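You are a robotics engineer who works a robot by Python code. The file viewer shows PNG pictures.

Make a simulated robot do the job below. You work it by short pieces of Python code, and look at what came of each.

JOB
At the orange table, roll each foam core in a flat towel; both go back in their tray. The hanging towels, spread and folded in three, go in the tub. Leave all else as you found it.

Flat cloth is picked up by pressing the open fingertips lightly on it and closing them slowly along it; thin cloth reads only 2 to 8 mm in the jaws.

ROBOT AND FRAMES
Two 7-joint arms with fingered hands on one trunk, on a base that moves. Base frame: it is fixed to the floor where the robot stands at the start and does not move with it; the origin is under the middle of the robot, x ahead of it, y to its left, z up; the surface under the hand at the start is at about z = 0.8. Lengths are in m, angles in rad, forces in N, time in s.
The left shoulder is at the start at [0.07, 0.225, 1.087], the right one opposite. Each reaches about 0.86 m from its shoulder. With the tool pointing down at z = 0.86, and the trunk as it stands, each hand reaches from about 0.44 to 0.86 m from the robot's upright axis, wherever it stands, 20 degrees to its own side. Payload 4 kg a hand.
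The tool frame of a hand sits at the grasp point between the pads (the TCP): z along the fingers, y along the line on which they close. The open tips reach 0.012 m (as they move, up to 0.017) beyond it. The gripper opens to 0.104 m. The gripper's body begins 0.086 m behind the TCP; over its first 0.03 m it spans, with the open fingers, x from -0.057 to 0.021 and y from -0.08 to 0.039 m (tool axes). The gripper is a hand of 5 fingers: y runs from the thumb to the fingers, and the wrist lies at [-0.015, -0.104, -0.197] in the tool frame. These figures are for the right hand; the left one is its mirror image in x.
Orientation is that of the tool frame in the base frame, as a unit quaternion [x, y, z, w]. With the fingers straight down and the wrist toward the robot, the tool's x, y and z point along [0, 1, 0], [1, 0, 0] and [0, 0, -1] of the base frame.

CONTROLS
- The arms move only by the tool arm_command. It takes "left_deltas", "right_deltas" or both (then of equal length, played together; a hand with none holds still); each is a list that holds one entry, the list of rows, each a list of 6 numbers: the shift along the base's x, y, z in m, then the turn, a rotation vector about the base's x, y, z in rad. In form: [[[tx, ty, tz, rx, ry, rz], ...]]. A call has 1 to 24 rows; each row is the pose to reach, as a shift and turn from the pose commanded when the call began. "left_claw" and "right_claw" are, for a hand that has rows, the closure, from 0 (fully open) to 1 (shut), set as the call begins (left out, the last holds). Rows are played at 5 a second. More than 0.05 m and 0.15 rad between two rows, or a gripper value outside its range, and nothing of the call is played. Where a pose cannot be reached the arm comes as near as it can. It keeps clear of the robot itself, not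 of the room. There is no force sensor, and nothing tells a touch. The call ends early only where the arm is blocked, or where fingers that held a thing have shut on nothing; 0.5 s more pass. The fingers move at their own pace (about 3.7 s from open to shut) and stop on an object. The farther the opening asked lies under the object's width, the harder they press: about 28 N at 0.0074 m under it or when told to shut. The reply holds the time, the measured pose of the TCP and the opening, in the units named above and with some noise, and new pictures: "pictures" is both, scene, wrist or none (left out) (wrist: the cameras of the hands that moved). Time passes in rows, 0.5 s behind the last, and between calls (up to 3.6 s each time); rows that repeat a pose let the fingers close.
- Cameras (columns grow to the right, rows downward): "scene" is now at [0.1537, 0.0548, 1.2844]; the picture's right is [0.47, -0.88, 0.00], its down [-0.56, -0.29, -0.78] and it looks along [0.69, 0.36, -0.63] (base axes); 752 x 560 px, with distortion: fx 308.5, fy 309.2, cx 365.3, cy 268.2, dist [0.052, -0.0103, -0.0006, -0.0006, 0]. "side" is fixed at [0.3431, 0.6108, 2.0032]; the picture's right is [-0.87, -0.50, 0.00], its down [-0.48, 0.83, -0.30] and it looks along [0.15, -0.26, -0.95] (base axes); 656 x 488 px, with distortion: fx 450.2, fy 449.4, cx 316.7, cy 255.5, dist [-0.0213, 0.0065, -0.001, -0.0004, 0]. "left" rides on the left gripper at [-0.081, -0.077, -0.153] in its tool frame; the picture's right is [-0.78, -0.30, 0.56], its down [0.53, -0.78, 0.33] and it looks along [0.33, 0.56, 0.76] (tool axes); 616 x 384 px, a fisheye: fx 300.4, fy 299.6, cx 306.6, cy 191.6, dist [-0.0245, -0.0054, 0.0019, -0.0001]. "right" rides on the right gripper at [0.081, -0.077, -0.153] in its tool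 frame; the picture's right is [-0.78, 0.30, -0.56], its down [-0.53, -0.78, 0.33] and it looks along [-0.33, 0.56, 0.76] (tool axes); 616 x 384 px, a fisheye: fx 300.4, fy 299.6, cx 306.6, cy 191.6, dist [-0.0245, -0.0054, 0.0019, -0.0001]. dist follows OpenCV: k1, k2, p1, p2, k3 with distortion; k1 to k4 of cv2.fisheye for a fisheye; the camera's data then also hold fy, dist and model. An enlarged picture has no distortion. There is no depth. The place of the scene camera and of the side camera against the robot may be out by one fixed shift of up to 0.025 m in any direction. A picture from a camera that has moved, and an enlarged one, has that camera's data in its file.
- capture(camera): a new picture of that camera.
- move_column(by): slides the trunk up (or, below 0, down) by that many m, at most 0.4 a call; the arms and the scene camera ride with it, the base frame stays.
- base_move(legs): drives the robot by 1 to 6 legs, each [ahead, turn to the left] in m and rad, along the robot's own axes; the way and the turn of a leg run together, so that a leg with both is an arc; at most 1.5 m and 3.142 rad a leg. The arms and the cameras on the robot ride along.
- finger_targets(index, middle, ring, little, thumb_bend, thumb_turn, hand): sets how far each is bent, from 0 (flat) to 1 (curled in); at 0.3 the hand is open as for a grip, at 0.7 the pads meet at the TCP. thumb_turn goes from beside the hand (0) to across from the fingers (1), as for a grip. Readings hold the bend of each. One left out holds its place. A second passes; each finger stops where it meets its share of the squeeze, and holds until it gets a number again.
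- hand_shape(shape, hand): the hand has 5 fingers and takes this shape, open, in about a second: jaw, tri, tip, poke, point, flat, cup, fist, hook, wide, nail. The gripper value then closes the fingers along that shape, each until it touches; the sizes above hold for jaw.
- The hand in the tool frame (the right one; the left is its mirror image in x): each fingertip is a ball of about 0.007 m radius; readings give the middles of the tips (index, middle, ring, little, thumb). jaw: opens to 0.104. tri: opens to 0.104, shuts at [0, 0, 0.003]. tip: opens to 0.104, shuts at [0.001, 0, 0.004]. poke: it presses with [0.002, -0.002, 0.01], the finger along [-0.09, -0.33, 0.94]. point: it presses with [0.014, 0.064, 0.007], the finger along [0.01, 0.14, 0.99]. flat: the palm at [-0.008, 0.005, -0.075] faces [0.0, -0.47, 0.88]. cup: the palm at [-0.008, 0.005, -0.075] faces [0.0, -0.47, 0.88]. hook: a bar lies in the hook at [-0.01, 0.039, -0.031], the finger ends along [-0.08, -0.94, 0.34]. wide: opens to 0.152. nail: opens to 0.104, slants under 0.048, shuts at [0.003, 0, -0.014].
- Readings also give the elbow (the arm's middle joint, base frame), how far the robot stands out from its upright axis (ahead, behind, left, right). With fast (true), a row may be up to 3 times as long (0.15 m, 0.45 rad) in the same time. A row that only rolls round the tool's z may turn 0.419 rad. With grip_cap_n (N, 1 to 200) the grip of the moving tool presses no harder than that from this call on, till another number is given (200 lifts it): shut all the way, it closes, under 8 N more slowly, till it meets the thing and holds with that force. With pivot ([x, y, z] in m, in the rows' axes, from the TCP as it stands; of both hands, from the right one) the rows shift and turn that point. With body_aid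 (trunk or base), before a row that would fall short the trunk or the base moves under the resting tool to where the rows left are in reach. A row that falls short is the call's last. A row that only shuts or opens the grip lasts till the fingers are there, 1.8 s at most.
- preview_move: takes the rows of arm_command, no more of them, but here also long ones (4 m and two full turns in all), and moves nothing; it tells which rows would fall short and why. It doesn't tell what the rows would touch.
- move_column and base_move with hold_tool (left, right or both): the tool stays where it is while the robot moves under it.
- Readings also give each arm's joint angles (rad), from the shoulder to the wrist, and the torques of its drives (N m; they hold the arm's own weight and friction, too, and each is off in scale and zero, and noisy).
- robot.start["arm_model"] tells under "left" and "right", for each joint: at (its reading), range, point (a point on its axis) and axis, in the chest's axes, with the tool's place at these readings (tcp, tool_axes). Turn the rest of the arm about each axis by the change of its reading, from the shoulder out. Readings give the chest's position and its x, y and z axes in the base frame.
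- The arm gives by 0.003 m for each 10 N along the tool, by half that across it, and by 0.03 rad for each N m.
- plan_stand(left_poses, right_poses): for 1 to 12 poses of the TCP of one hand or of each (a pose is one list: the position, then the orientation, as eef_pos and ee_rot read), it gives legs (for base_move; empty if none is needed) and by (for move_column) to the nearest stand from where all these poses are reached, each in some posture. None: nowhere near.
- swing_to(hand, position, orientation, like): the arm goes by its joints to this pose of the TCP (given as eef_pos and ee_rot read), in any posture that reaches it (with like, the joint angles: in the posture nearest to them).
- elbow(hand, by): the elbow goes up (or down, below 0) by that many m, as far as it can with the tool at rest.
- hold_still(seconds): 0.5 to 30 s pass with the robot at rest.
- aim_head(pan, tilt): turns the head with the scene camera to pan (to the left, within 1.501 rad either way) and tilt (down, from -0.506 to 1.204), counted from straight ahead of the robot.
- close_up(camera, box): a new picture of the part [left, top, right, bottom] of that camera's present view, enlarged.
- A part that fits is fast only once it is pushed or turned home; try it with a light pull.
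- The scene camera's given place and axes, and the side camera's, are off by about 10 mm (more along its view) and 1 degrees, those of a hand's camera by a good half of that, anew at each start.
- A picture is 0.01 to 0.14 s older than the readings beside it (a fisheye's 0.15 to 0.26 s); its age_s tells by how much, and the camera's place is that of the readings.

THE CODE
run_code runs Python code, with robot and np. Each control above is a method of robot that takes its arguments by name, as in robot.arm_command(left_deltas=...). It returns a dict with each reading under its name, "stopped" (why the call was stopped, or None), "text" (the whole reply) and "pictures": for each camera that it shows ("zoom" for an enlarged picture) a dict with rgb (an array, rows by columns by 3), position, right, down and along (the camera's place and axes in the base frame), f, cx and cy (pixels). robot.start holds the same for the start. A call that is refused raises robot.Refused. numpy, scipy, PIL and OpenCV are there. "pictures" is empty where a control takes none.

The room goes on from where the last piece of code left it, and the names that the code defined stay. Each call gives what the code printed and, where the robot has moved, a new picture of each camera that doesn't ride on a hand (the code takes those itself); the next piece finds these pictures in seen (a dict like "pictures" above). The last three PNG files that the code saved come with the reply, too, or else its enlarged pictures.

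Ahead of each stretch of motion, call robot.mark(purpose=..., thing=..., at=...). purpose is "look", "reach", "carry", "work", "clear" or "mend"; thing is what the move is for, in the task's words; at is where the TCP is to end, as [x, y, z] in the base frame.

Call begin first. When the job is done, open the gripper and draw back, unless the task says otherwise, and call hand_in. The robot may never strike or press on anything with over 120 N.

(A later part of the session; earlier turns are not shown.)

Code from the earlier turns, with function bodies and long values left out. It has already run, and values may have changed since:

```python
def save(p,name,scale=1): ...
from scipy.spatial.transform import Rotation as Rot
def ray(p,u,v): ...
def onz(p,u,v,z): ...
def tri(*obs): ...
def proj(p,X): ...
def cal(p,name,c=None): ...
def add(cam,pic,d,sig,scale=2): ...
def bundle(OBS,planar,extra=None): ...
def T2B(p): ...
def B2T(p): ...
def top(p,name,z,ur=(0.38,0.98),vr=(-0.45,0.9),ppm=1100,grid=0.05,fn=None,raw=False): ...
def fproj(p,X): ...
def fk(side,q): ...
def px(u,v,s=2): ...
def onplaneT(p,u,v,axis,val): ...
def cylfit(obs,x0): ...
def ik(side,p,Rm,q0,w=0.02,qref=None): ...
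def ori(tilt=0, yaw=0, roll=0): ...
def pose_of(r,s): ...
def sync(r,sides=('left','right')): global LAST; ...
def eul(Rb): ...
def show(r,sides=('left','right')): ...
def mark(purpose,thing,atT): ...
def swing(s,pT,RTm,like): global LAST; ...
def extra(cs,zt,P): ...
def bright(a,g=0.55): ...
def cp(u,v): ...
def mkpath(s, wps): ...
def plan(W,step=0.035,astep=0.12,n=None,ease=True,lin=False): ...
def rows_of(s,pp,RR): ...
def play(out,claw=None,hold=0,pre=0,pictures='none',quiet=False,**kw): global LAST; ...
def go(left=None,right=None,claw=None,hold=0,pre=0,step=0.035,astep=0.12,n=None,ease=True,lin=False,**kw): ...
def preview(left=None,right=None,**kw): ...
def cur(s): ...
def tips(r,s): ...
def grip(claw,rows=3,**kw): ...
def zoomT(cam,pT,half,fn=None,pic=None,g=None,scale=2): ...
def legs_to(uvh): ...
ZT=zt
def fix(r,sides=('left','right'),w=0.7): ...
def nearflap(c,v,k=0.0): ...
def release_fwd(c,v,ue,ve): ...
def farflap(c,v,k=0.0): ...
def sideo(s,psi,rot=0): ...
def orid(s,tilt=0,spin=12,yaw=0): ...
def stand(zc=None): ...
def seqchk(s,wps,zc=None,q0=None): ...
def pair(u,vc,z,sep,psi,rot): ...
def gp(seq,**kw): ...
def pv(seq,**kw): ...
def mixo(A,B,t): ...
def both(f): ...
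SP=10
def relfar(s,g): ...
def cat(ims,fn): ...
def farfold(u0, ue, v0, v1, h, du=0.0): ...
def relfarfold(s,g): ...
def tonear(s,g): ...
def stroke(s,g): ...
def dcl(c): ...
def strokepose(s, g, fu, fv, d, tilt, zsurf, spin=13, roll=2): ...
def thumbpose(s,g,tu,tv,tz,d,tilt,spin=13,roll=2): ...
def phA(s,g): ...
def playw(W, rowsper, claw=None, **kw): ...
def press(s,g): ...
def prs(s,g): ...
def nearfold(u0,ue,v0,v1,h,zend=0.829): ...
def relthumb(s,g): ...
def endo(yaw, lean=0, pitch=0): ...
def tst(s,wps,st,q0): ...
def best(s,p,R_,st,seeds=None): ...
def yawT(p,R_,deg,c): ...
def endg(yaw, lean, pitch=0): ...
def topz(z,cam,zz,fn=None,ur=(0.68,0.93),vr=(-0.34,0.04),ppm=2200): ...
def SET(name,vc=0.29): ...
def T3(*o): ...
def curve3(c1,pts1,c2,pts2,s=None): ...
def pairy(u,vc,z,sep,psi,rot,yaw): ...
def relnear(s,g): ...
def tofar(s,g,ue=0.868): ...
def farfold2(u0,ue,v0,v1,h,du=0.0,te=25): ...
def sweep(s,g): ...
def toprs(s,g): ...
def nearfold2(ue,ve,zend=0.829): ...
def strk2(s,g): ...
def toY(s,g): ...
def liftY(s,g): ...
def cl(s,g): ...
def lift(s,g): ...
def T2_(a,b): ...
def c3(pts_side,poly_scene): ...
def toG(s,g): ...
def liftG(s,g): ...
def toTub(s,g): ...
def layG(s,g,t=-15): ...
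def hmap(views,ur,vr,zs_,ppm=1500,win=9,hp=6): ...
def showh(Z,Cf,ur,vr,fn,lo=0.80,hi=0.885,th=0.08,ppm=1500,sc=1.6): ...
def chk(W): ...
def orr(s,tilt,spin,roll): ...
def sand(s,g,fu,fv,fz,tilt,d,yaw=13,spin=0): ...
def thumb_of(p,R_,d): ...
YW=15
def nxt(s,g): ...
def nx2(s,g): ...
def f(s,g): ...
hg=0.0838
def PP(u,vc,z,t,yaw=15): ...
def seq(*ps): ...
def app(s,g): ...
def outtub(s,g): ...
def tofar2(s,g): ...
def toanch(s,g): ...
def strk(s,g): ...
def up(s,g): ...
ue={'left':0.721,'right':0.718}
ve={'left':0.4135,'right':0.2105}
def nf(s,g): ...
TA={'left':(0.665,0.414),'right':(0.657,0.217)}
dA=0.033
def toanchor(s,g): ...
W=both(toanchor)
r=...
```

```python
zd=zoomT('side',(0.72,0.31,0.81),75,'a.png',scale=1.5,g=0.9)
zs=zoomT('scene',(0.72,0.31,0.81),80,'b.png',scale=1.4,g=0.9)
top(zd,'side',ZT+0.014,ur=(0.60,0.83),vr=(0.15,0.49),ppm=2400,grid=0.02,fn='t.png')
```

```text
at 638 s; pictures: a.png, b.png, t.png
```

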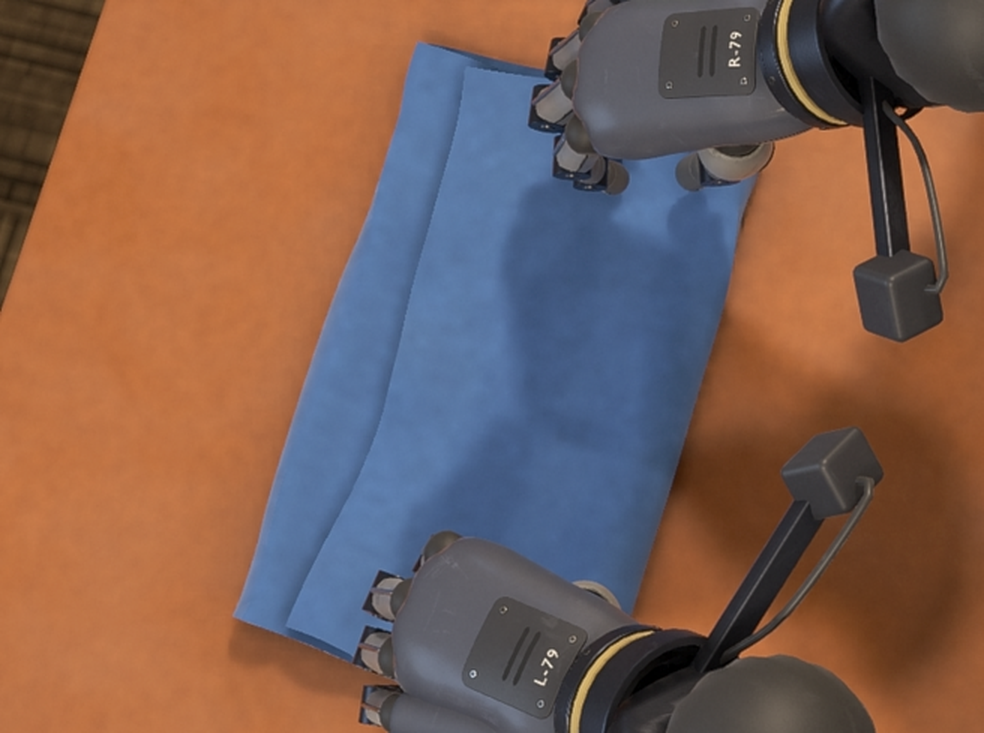

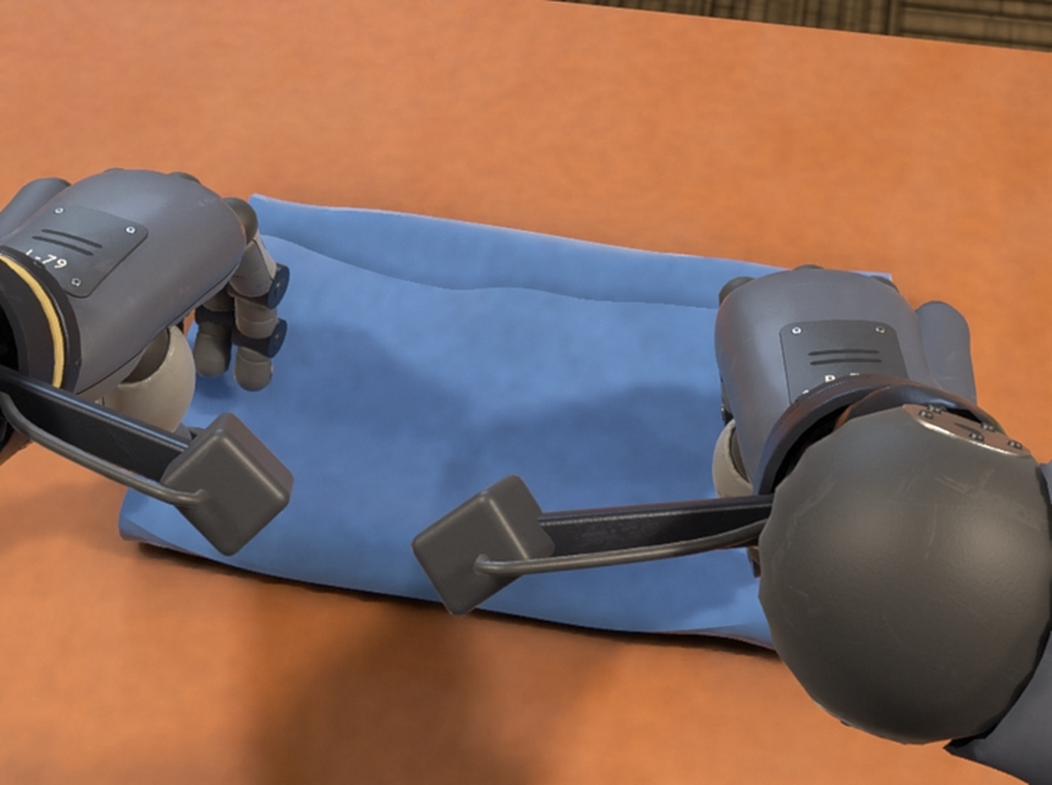

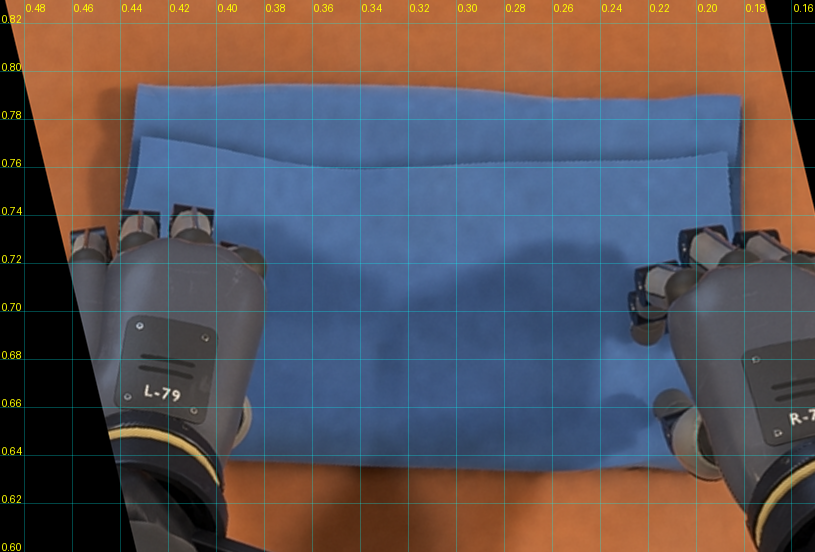

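```python
FG={'left':(0.689,0.398),'right':(0.684,0.230)};zf=0.8160;d0=0.0665
def setf(s,g):
    u,v=FG[s];return [sand(s,g,u+0.002,v,0.838,0,d0,YW),sand(s,g,u,v,zf,0,d0,YW)]
def drag(s,g):
    u,v=FG[s];ue_=0.472
    return [sand(s,g,u-0.012,v,zf,0,d0,YW),sand(s,g,0.535,v,zf,0,d0,YW),sand(s,g,0.502,v,zf,7,d0,YW),sand(s,g,0.484,v,zf,22,d0,YW),sand(s,g,ue_,v,zf,42,d0,YW)]
def clos(s,g):
    v=FG[s][1];return [sand(s,g,0.467,v,0.8175,40,0.045,YW),sand(s,g,0.459,v,0.8185,35,0.025,YW)]
v0=0.314
lift=seq(PP(0.458,v0,0.852,38),PP(0.52,v0,0.915,42),PP(0.62,v0-0.005,0.975,42),PP(0.70,v0-0.015,1.005,40))
ok=chk(both(lambda s,g:setf(s,g)+drag(s,g)+clos(s,g))) and chk(both(lambda s,g:setf(s,g)+drag(s,g)+clos(s,g)+lift[s]))
if ok:
    mark('reach','folded blue towel',setf('right',-1)[-1][0])
    r=playw(both(setf),[4,3],claw={'left':0.5,'right':0.5})
    print(tips(r,'left').round(4));print(tips(r,'right').round(4))
    if not r['stopped']:
        mark('carry','folded blue towel, to the table edge',drag('right',-1)[-1][0])
        r=playw(both(drag),[1,7,2,3,4],pictures='wrist')
        print(tips(r,'left').round(4));print(tips(r,'right').round(4))
        save(bright(r['pictures']['left']['rgb'],0.8),'a.png',1.5);save(bright(r['pictures']['right']['rgb'],0.8),'b.png',1.5)
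        zg=zoomT('side',(0.50,0.31,0.82),80);top(zg,'side',0.812,ur=(0.38,0.64),vr=(0.14,0.48),ppm=2200,grid=0.02,fn='c.png')
```

```text
16 ['every row is in reach']
24 ['every row is in reach']
note: ["left joints allow a turn about the tool's z of: [3.316, -2.618]", "right joints allow a turn about the tool's z of: [1.222, -3.665]"]
rows 7
t 639.9 stopped None chest [0.0948, 0.2172, 1.2508]
  left T [0.6556 0.4044 0.8217] tilt/yaw/roll [  0.1 -15.    0.1] err [-0.0007  0.0002  0.0017] open 0.0512 
    q [0.721, 0.775, -1.187, 1.777, 0.553, -0.909, 0.691] tq [10.77, 4.25, 5.05, 3.86, -0.15, 0.44, 0.04] elbowT [0.33 0.65 1.07]
  right T [0.6516 0.224  0.8213] tilt/yaw/roll [ 0.1 14.9  0.2] err [0.0003 0.0002 0.0013] open 0.0512 
    q [0.7, 0.405, -1.255, 1.763, 0.206, -1.318, 1.138] tq [10.54, 0.34, 3.81, 4.1, -0.39, 0.02, 0.02] elbowT [ 0.47 -0.12  1.02]
[[0.6859 0.3906 0.8176]
 [0.6901 0.4067 0.8182]
 [0.6956 0.4232 0.821 ]
 [0.7012 0.4356 0.833 ]
 [0.622  0.4135 0.8183]]
[[0.6819 0.2388 0.8173]
 [0.6854 0.2214 0.8173]
 [0.6903 0.2054 0.8223]
 [0.6979 0.1917 0.8343]
 [0.6193 0.2153 0.8181]]
note: ["left joints allow a turn about the tool's z of: [4.363, -3.491]", "right joints allow a turn about the tool's z of: [2.094, -2.967]"]
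rows 17
t 643.7 stopped None chest [0.0952, 0.2174, 1.2511]
  left T [0.4441 0.403  0.7982] tilt/yaw/roll [ 42.1 -14.8  -0. ] err [-0.0008  0.0004  0.0015] open 0.0518 
    q [-0.227, 1.028, -1.094, 1.983, -1.663, -0.846, 2.227] tq [0.94, 7.3, 1.12, 4.47, -0.29, -0.35, -0.01] elbowT [0.12 0.68 1.07]
  right T [0.4444 0.2253 0.7975] tilt/yaw/roll [42.1 14.9  0.4] err [-0.0005  0.      0.0008] open 0.0527 
    q [0.295, 0.387, -1.854, 1.833, -1.182, -1.632, 1.778] tq [2.49, -0.2, 0.13, 5.5, -0.45, -0.23, -0.1] elbowT [ 0.35 -0.13  0.95]
[[0.4689 0.3908 0.8172]
 [0.4727 0.4071 0.8174]
 [0.4761 0.4241 0.8203]
 [0.4733 0.4388 0.8306]
 [0.4213 0.4091 0.7723]]
[[0.4704 0.2386 0.8167]
 [0.4743 0.2219 0.8163]
 [0.4757 0.2045 0.8208]
 [0.4732 0.1883 0.8314]
 [0.4224 0.2195 0.7728]]
at 644 s; pictures: scene, side, a.png, b.png, c.png
```

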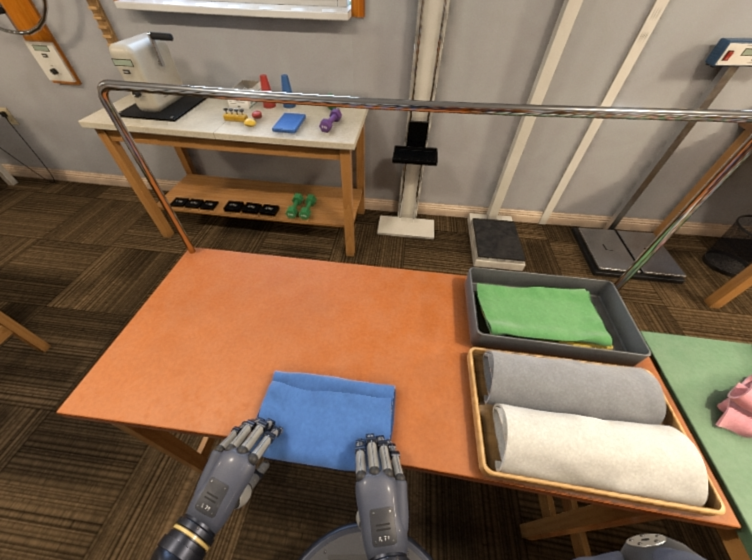

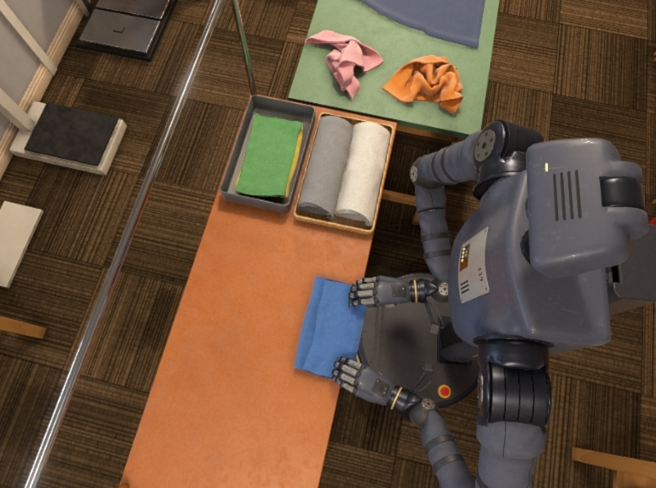

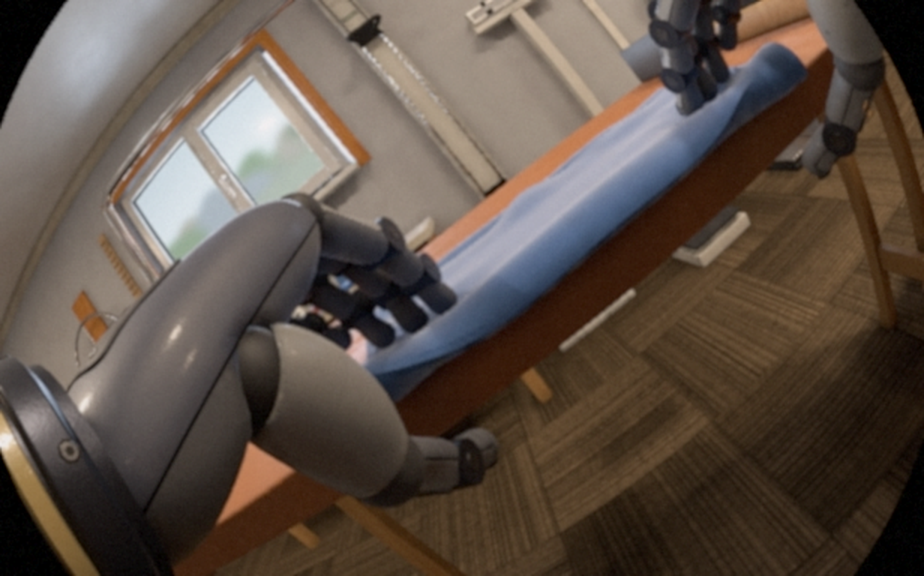

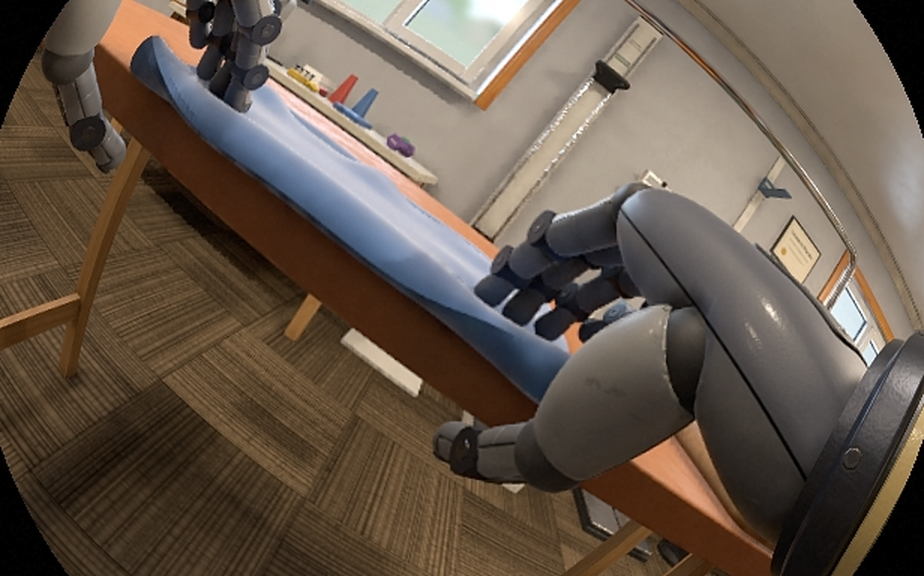

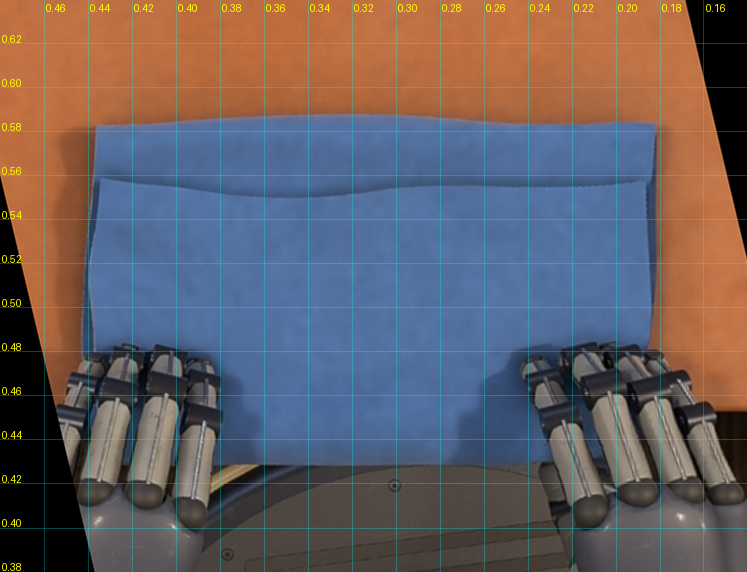

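```python
mark('reach','folded blue towel',clos('right',-1)[-1][0])
r=playw(both(clos),[3,4],claw={'left':1,'right':1},hold=1,grip_cap_n=15,pictures='wrist')
print(tips(r,'left').round(4));print(tips(r,'right').round(4));print(r['left_bend'],r['right_bend'])
save(bright(r['pictures']['left']['rgb'],0.8),'a.png',1.5);save(bright(r['pictures']['right']['rgb'],0.8),'b.png',1.5)
zg=zoomT('side',(0.50,0.31,0.82),80);top(zg,'side',0.812,ur=(0.38,0.64),vr=(0.14,0.48),ppm=2200,grid=0.02,fn='c.png')
def PY_(u,vc,z,t,yw):
    Rz=Rot.from_euler('z',yw,degrees=True).as_matrix()
    return lambda s,g:(np.array([u,vc,z])+Rz@[0,g*hg,0],Rz@orid(s,t,0,-g*15))
print(cur('left')[0],cur('right')[0])
```

```text
note: ["left joints allow a turn about the tool's z of: [1.222, -2.967]", "right joints allow a turn about the tool's z of: [1.745, -2.967]"]
rows 8
t 645.8 stopped None chest [0.0949, 0.2171, 1.2512]
  left T [0.4456 0.3981 0.8163] tilt/yaw/roll [ 35.1 -15.   -0. ] err [-0.0006 -0.0007  0.0017] open 0.0 
    q [-0.227, 1.084, -1.054, 2.136, -1.374, -0.761, 1.977] tq [0.19, 8.91, 1.19, 4.28, -0.07, -0.13, 0.01] elbowT [0.13 0.69 1.08]
  right T [0.4463 0.2292 0.8166] tilt/yaw/roll [35.1 15.   0.5] err [ 0.0001 -0.      0.002 ] open 0.0 
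    q [0.309, 0.403, -1.794, 1.976, -1.038, -1.618, 1.649] tq [2.55, 0.63, -0.64, 4.7, -0.07, -0.24, -0.1] elbowT [ 0.35 -0.13  0.95]
[[0.4534 0.3893 0.8161]
 [0.4586 0.4074 0.8174]
 [0.4557 0.4248 0.8174]
 [0.4525 0.4407 0.8286]
 [0.4359 0.4003 0.8041]]
[[0.454  0.2374 0.8171]
 [0.459  0.2202 0.8157]
 [0.4568 0.2034 0.8175]
 [0.4532 0.1881 0.8271]
 [0.4354 0.2269 0.8043]]
[0.66, 0.67, 0.71, 0.71, 0.69, 1.0] [0.66, 0.68, 0.71, 0.72, 0.69, 1.0]
[0.4462 0.3988 0.8146] [0.4462 0.2292 0.8146]
at 646 s; pictures: scene, side, a.png, b.png, c.png
```

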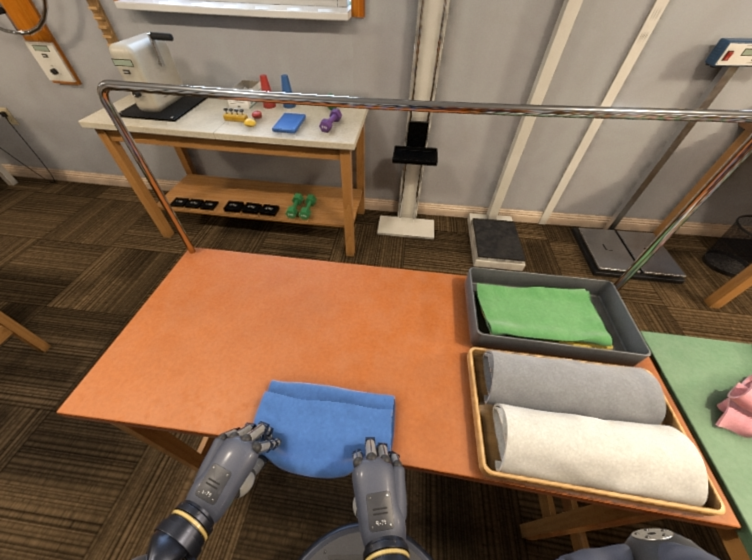

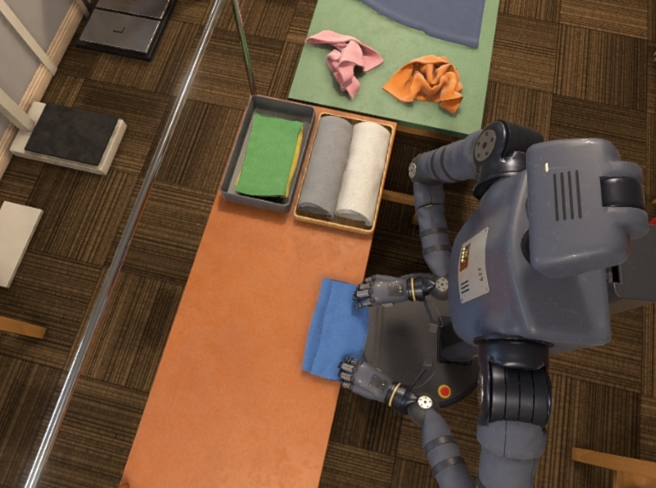

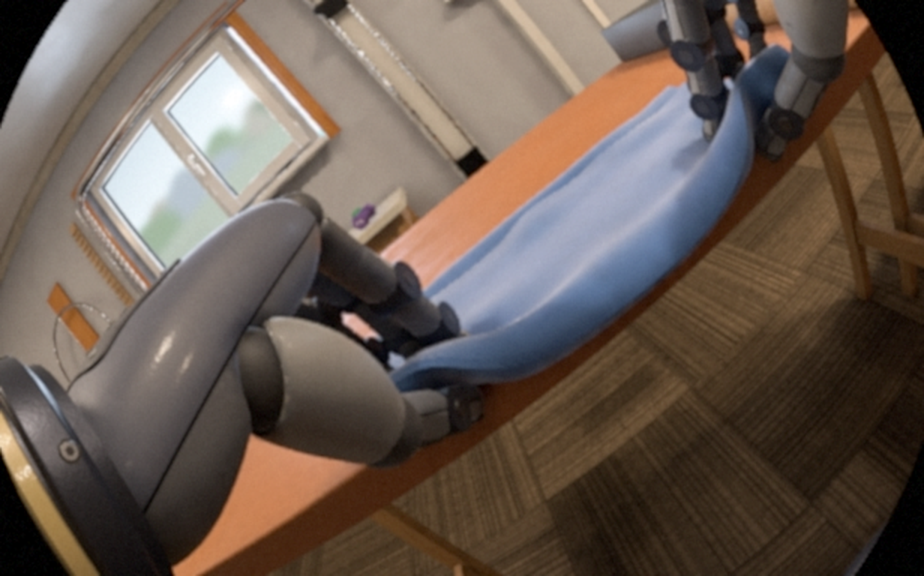

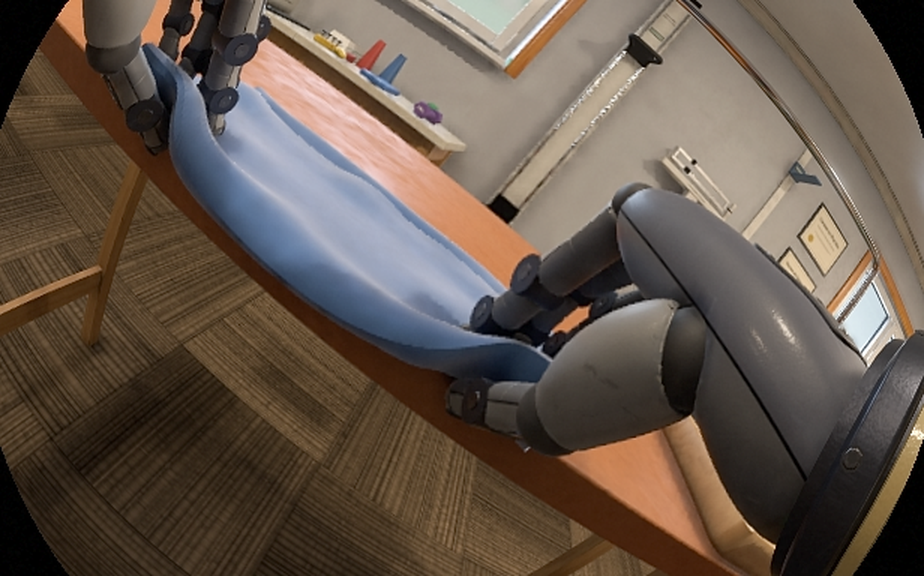

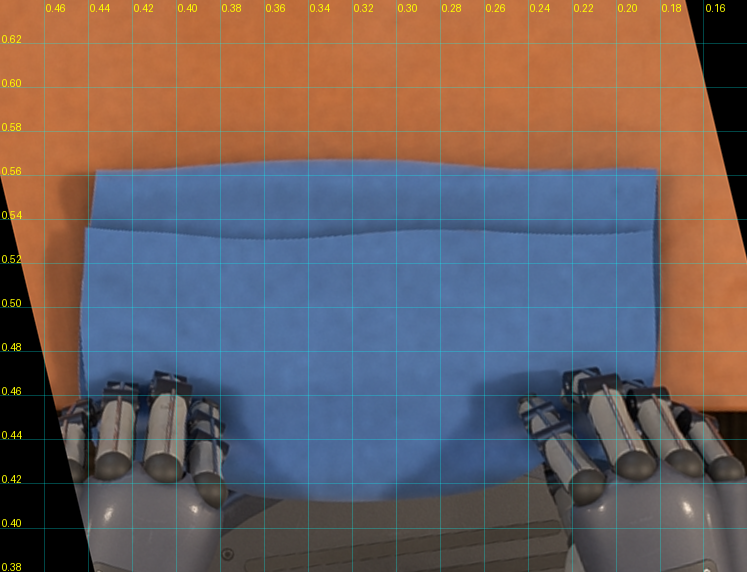

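```python
hg=0.0848
W=seq(PY_(0.458,0.314,0.852,38,0),PY_(0.52,0.311,0.915,42,2),PY_(0.62,0.295,0.978,42,7),PY_(0.715,0.265,1.012,40,13))
if chk(W):
    mark('carry','folded blue towel',(0.772,-0.233,0.865))
    r=go(**W,step=0.032)
    if not r['stopped']:
        r=robot.base_move(legs=[[0.0,float(np.radians(-15.2-stand()[2]))]])
        sync(r);print(r['stopped'],stand());show(r)
        z2=zoomT('side',(0.81,-0.14,0.84),72);topz(z2,'side',0.832).save('c.png')
```

```text
13 ['every row is in reach']
note: ["left joints allow a turn about the tool's z of: [1.396, -1.571]", "right joints allow a turn about the tool's z of: [1.92, -5.585]"]
rows 14
t 649.6 stopped None chest [0.0954, 0.2174, 1.2521]
  left T [0.6955 0.348  1.0124] tilt/yaw/roll [40.3 -1.9  0.1] err [-0.0005  0.0003  0.0004] open 0.0 
    q [0.55, 0.653, -0.969, 2.155, -0.312, -1.094, 1.133] tq [10.66, 3.13, 5.41, 5.05, -1.02, 0.58, 0.06] elbowT [0.32 0.62 1.03]
  right T [0.734  0.1818 1.0121] tilt/yaw/roll [40.  27.8  0.5] err [-0.0001 -0.0006  0.0001] open 0.0 
    q [0.979, 0.808, -1.41, 2.075, -0.23, -0.899, 1.454] tq [11.88, 3.07, 6.33, 3.59, -0.99, -0.1, 0.0] elbowT [ 0.48 -0.23  1.12]
None (np.float64(0.1519141238648306), np.float64(0.18172919129952925), np.float64(-14.881719860019142), np.float64(1.2521))
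t 651.9 stopped None chest [0.0954, 0.2168, 1.2521]
  left T [0.717  0.1284 1.0125] tilt/yaw/roll [ 39.8 -24.3   0.1] err [0. 0. 0.] open 0.0 
    q [0.552, 0.651, -0.967, 2.157, -0.298, -1.101, 1.126] tq [10.96, 2.58, 5.33, 4.7, -0.92, 0.5, -0.02] elbowT [0.47 0.52 1.03]
  right T [ 0.6906 -0.039   1.0123] tilt/yaw/roll [40.   5.5  0.5] err [0. 0. 0.] open 0.0 
    q [0.977, 0.805, -1.408, 2.073, -0.23, -0.899, 1.452] tq [12.77, 2.8, 6.29, 3.32, -0.88, 0.03, -0.03] elbowT [ 0.3  -0.32  1.12]
at 652 s; pictures: scene, side, c.png
```

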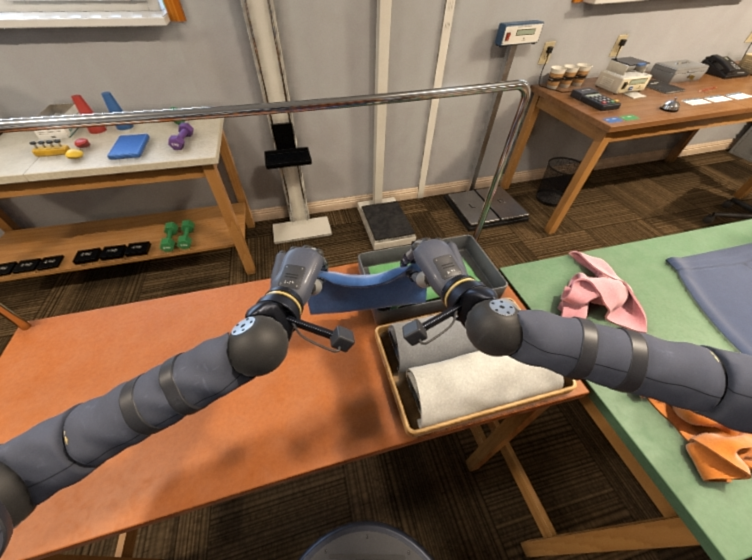

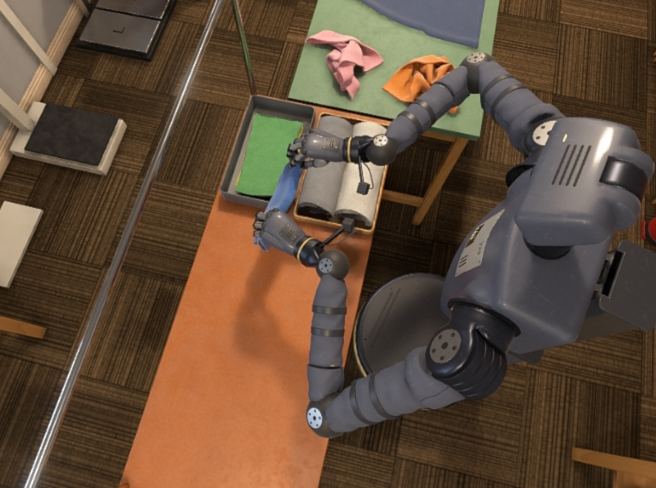

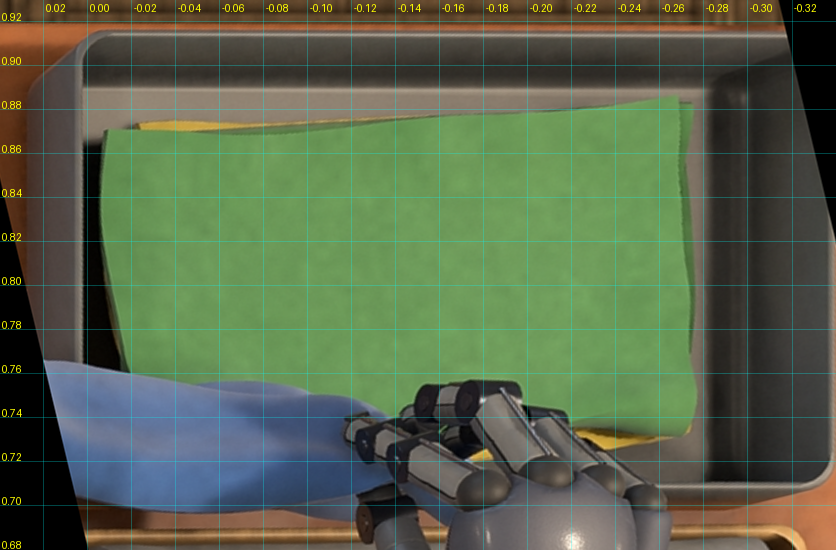

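```python
vy=-0.144
path=[PY_(0.77,-0.06,1.010,39,-4),PY_(0.822,vy+0.006,0.998,38,0),PY_(0.848,vy,0.978,37,1)]
lay=[PY_(0.863,vy,0.958,37,1),PY_(0.848,vy,0.937,35,1),PY_(0.818,vy,0.911,29,1),PY_(0.788,vy,0.882,21,1),PY_(0.774,vy,0.864,14,1)]
W=seq(*path)
if chk(seq(*path,*lay)):
    r=go(**W,step=0.03,pictures='wrist')
    save(bright(r['pictures']['left']['rgb'],0.9),'a.png',1.5);save(bright(r['pictures']['right']['rgb'],0.9),'b.png',1.5)
    z2=zoomT('side',(0.83,-0.14,0.88),80,'c.png',scale=1.5,g=0.95)
```

```text
15 ['every row is in reach']
note: ["left joints allow a turn about the tool's z of: [1.222, -0.524]", "right joints allow a turn about the tool's z of: [2.618, -0.698]"]
rows 11
t 655.2 stopped None chest [0.0953, 0.217, 1.2524]
  left T [ 0.8465 -0.0592  0.9778] tilt/yaw/roll [ 37.1 -14.3  -0.3] err [-0.      0.     -0.0002] open 0.0 
    q [0.901, -0.03, -1.049, 1.127, -0.428, -1.002, 1.264] tq [17.22, -3.43, 4.2, 5.46, -0.82, 0.24, -0.04] elbowT [0.53 0.29 1.06]
  right T [ 0.8493 -0.2283  0.9781] tilt/yaw/roll [37.  16.  -0.2] err [-0.0002  0.0005  0.0001] open 0.0 
    q [1.265, 0.665, -1.599, 0.988, 0.056, 0.194, 1.368] tq [17.39, 2.51, 6.16, 0.84, 0.24, -0.01, -0.08] elbowT [ 0.36 -0.3   1.17]
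at 655 s; pictures: scene, side, a.png, b.png, c.png
```

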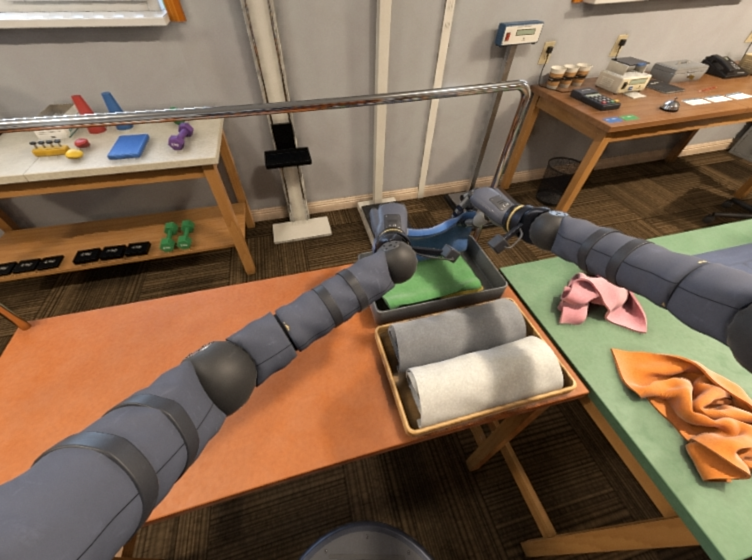

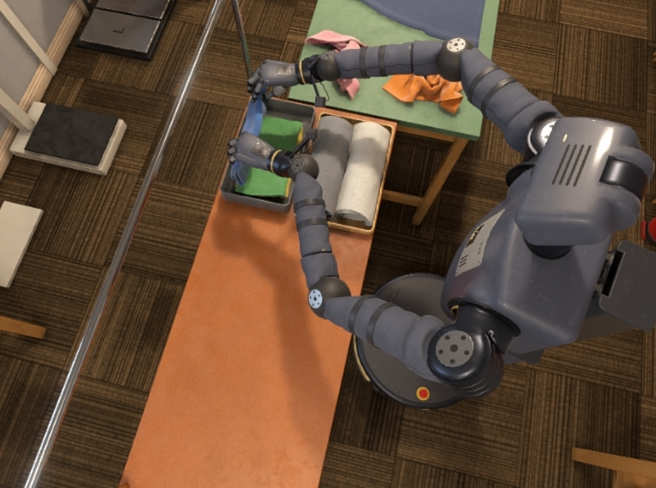

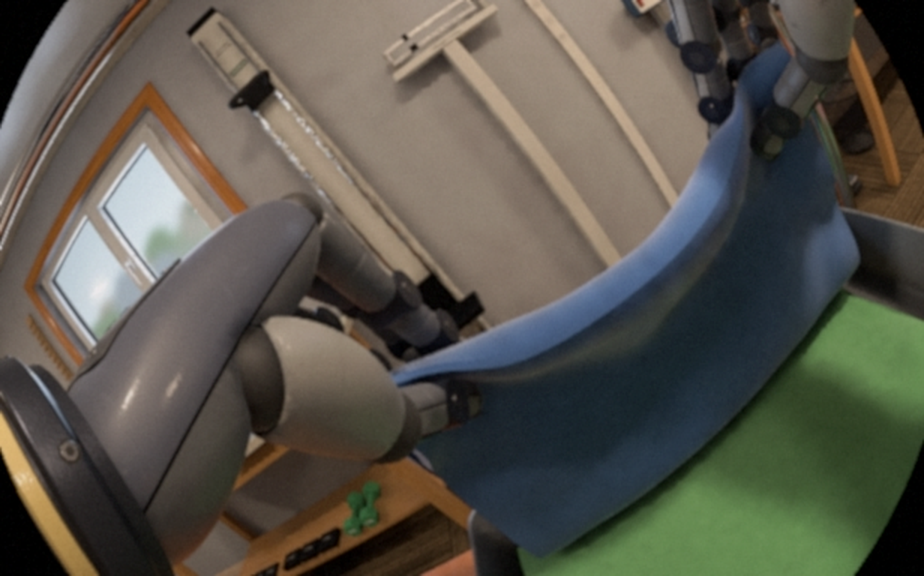

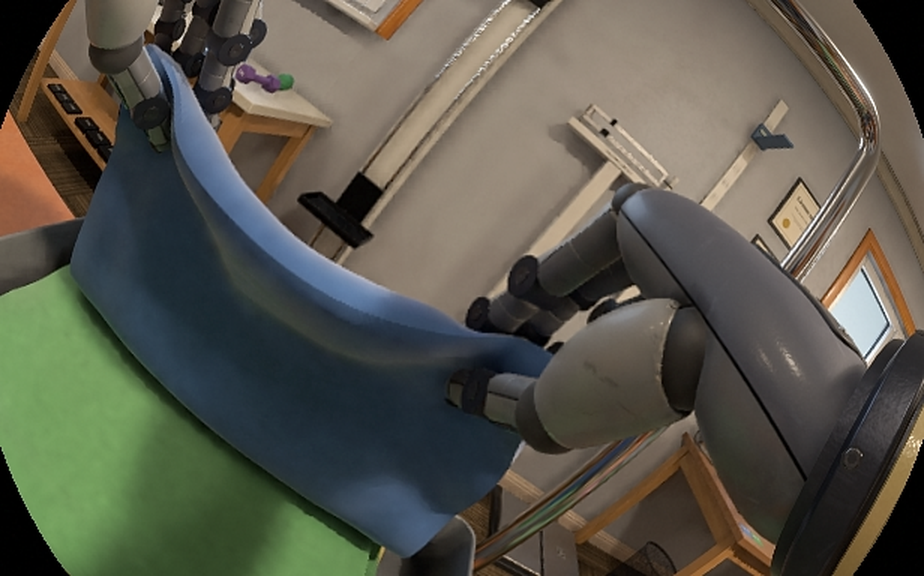

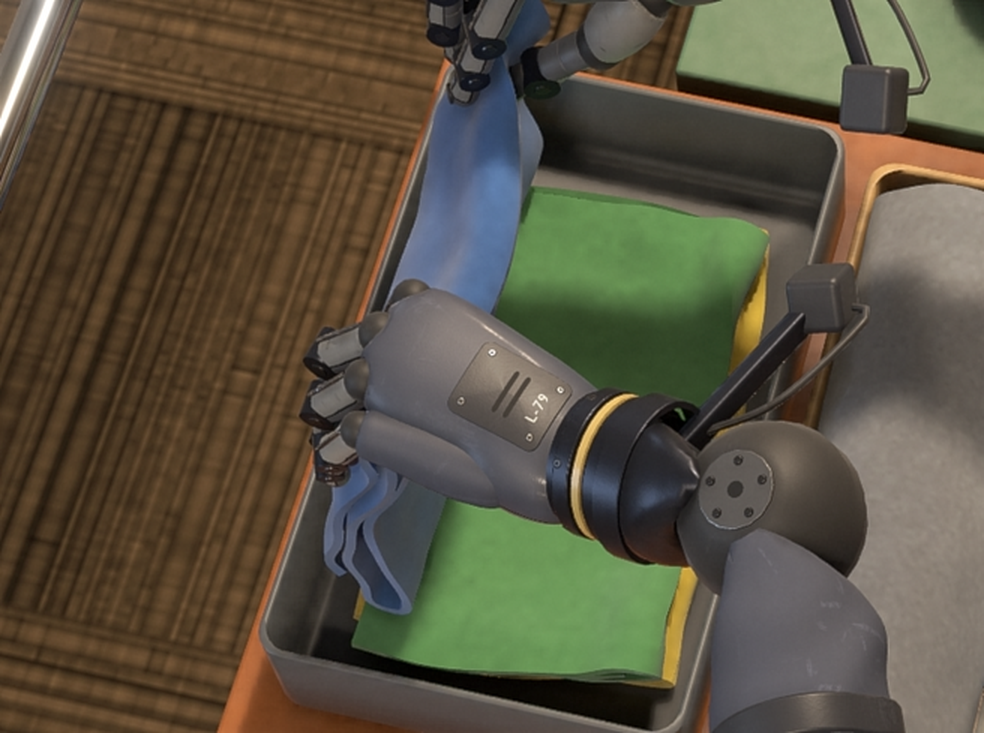

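```python
k=1.5
D_=cal(z2,'side');L_=cal(r['pictures']['left'],'left');R_c=cal(r['pictures']['right'],'right')
a_=T3((D_,408,610),(R_c,71,270),(L_,540,557));b_=T3((L_,859,262),(R_c,405,557));print(a_,b_)
W=seq(*lay)
if abs(a_[0][0]-0.845)<0.015 and abs(a_[0][2]-0.857)<0.015 and chk(W):
    r=go(**W,step=0.018,astep=0.08,pictures='wrist')
    print(tips(r,'left').round(4));print(tips(r,'right').round(4))
    save(bright(r['pictures']['left']['rgb'],1.0),'a.png',1.5);save(bright(r['pictures']['right']['rgb'],1.0),'b.png',1.5)
    z2=zoomT('side',(0.81,-0.14,0.85),72);topz(z2,'side',0.848).save('c.png')
```

```text
(array([ 0.844 , -0.0226,  0.8545]), np.float64(0.0011)) (array([ 0.846 , -0.2748,  0.863 ]), np.float64(0.0))
7 ['every row is in reach']
note: ["left joints allow a turn about the tool's z of: [1.047, -0.524]", "right joints allow a turn about the tool's z of: [2.269, -0.698]"]
rows 11
t 658.1 stopped None chest [0.0953, 0.2174, 1.2525]
  left T [ 0.7724 -0.0584  0.8645] tilt/yaw/roll [ 14.1 -14.    0.1] err [-0.0001  0.0008  0.0005] open 0.0 
    q [0.946, -0.031, -1.29, 1.068, 0.044, -1.124, 1.278] tq [17.17, -3.47, 4.12, 4.39, -0.56, 0.1, 0.01] elbowT [0.53 0.28 1.06]
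  right T [ 0.7751 -0.228   0.8639] tilt/yaw/roll [13.9 16.  -0. ] err [-0.0004  0.0008 -0.0001] open 0.0 
    q [1.482, 0.602, -2.244, 1.063, 0.108, 0.133, 1.689] tq [17.18, 1.3, 4.8, -2.08, 0.13, -0.22, -0.04] elbowT [ 0.39 -0.29  1.22]
[[ 0.7776 -0.0641  0.8603]
 [ 0.781  -0.049   0.8601]
 [ 0.7794 -0.0315  0.8646]
 [ 0.782  -0.0174  0.8762]
 [ 0.7615 -0.0561  0.858 ]]
[[ 0.7783 -0.2184  0.8602]
 [ 0.785  -0.2367  0.8601]
 [ 0.7823 -0.255   0.8643]
 [ 0.7851 -0.2692  0.8761]
 [ 0.7617 -0.2284  0.8568]]
at 659 s; pictures: scene, side, a.png, b.png, c.png
```

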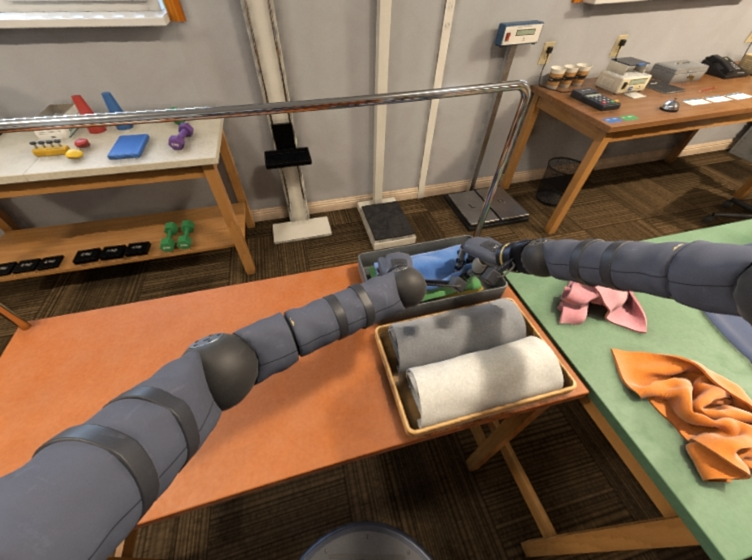

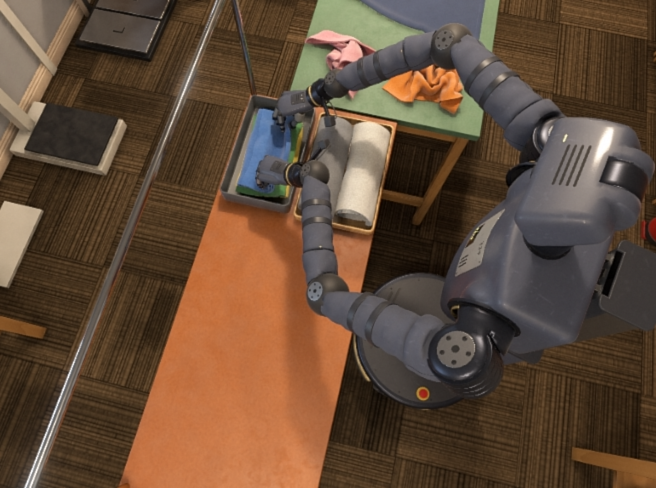

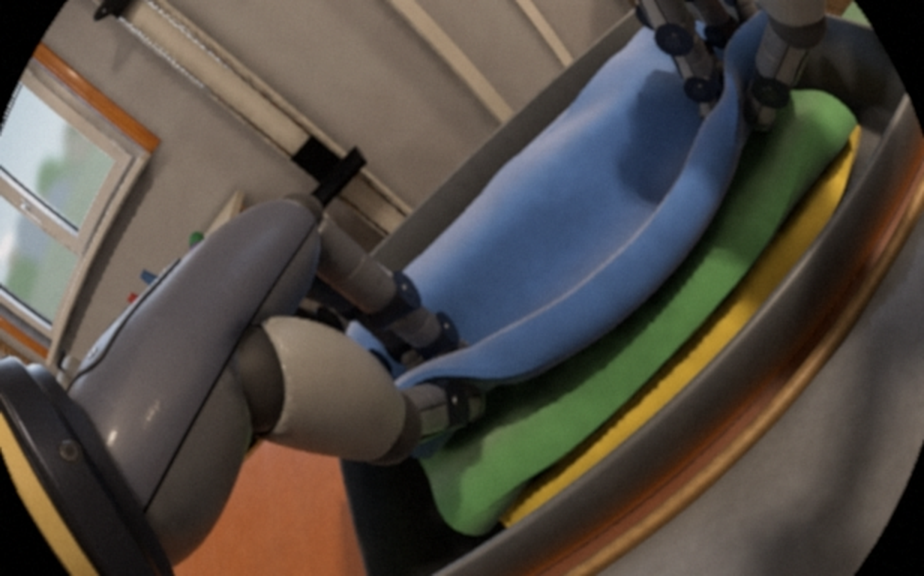

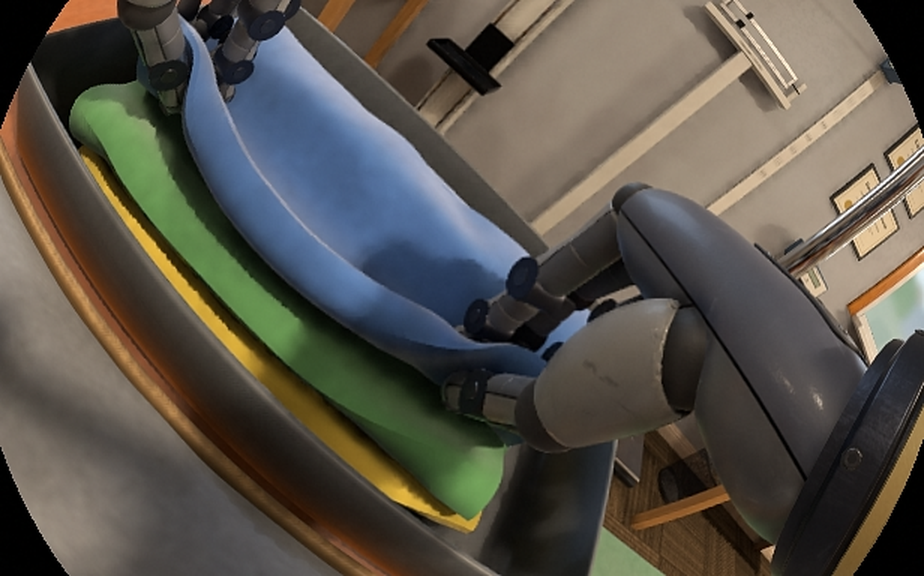

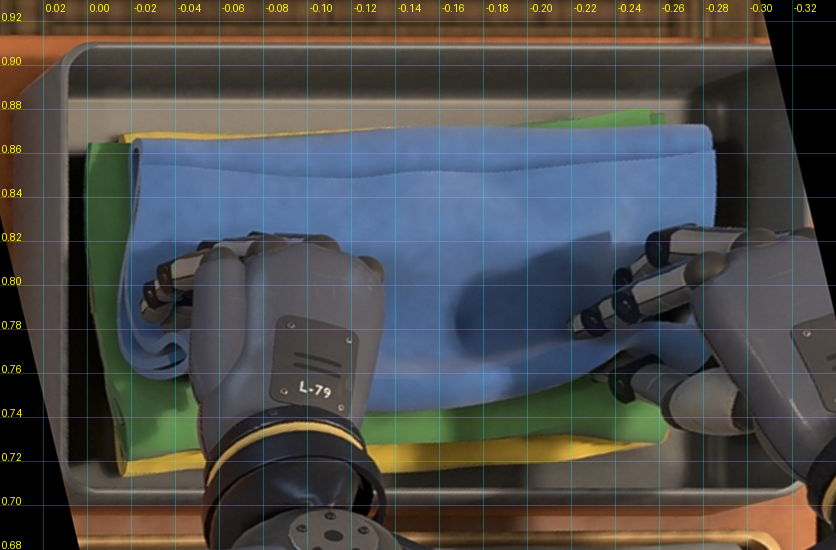

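```python
mark('clear','folded blue towel',(0.60,vy-0.10,1.0))
W=seq(PY_(0.767,vy,0.864,6,1),PY_(0.757,vy,0.868,0,1))
r=playw(W,[3,5],claw={'left':0.5,'right':0.5},pictures='wrist')
print(tips(r,'left').round(4));print(tips(r,'right').round(4))
save(bright(r['pictures']['left']['rgb'],1.0),'a.png',1.5);save(bright(r['pictures']['right']['rgb'],1.0),'b.png',1.5)
```

```text
note: ["left joints allow a turn about the tool's z of: [1.396, -0.524]", "right joints allow a turn about the tool's z of: [0.0, -0.698]"]
rows 8
t 660.8 stopped None chest [0.0954, 0.2171, 1.2525]
  left T [ 0.7555 -0.0585  0.8679] tilt/yaw/roll [  0.2 -14.   -0. ] err [ 0.      0.0008 -0.0001] open 0.0518 
    q [1.136, -0.045, -1.466, 0.988, 0.529, -1.152, 1.229] tq [18.0, -3.13, 5.22, 2.24, -0.61, 0.33, -0.04] elbowT [0.56 0.27 1.12]
  right T [ 0.7583 -0.2291  0.8676] tilt/yaw/roll [ 0.1 16.1  0.1] err [-0.0002 -0.0003 -0.0004] open 0.0512 
    q [1.656, 0.44, -2.58, 1.028, -0.183, 0.271, 2.267] tq [18.57, -0.91, 3.06, -3.55, 0.22, -0.68, -0.1] elbowT [ 0.42 -0.26  1.26]
[[ 0.7859 -0.0731  0.864 ]
 [ 0.7899 -0.0554  0.8634]
 [ 0.7945 -0.0405  0.8681]
 [ 0.8002 -0.0247  0.8795]
 [ 0.723  -0.0502  0.8644]]
[[ 0.7883 -0.2145  0.8639]
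 [ 0.7929 -0.2299  0.8637]
 [ 0.7976 -0.2466  0.8664]
 [ 0.8045 -0.2592  0.8795]
 [ 0.7256 -0.2388  0.8648]]
at 661 s; pictures: scene, side, a.png, b.png
```

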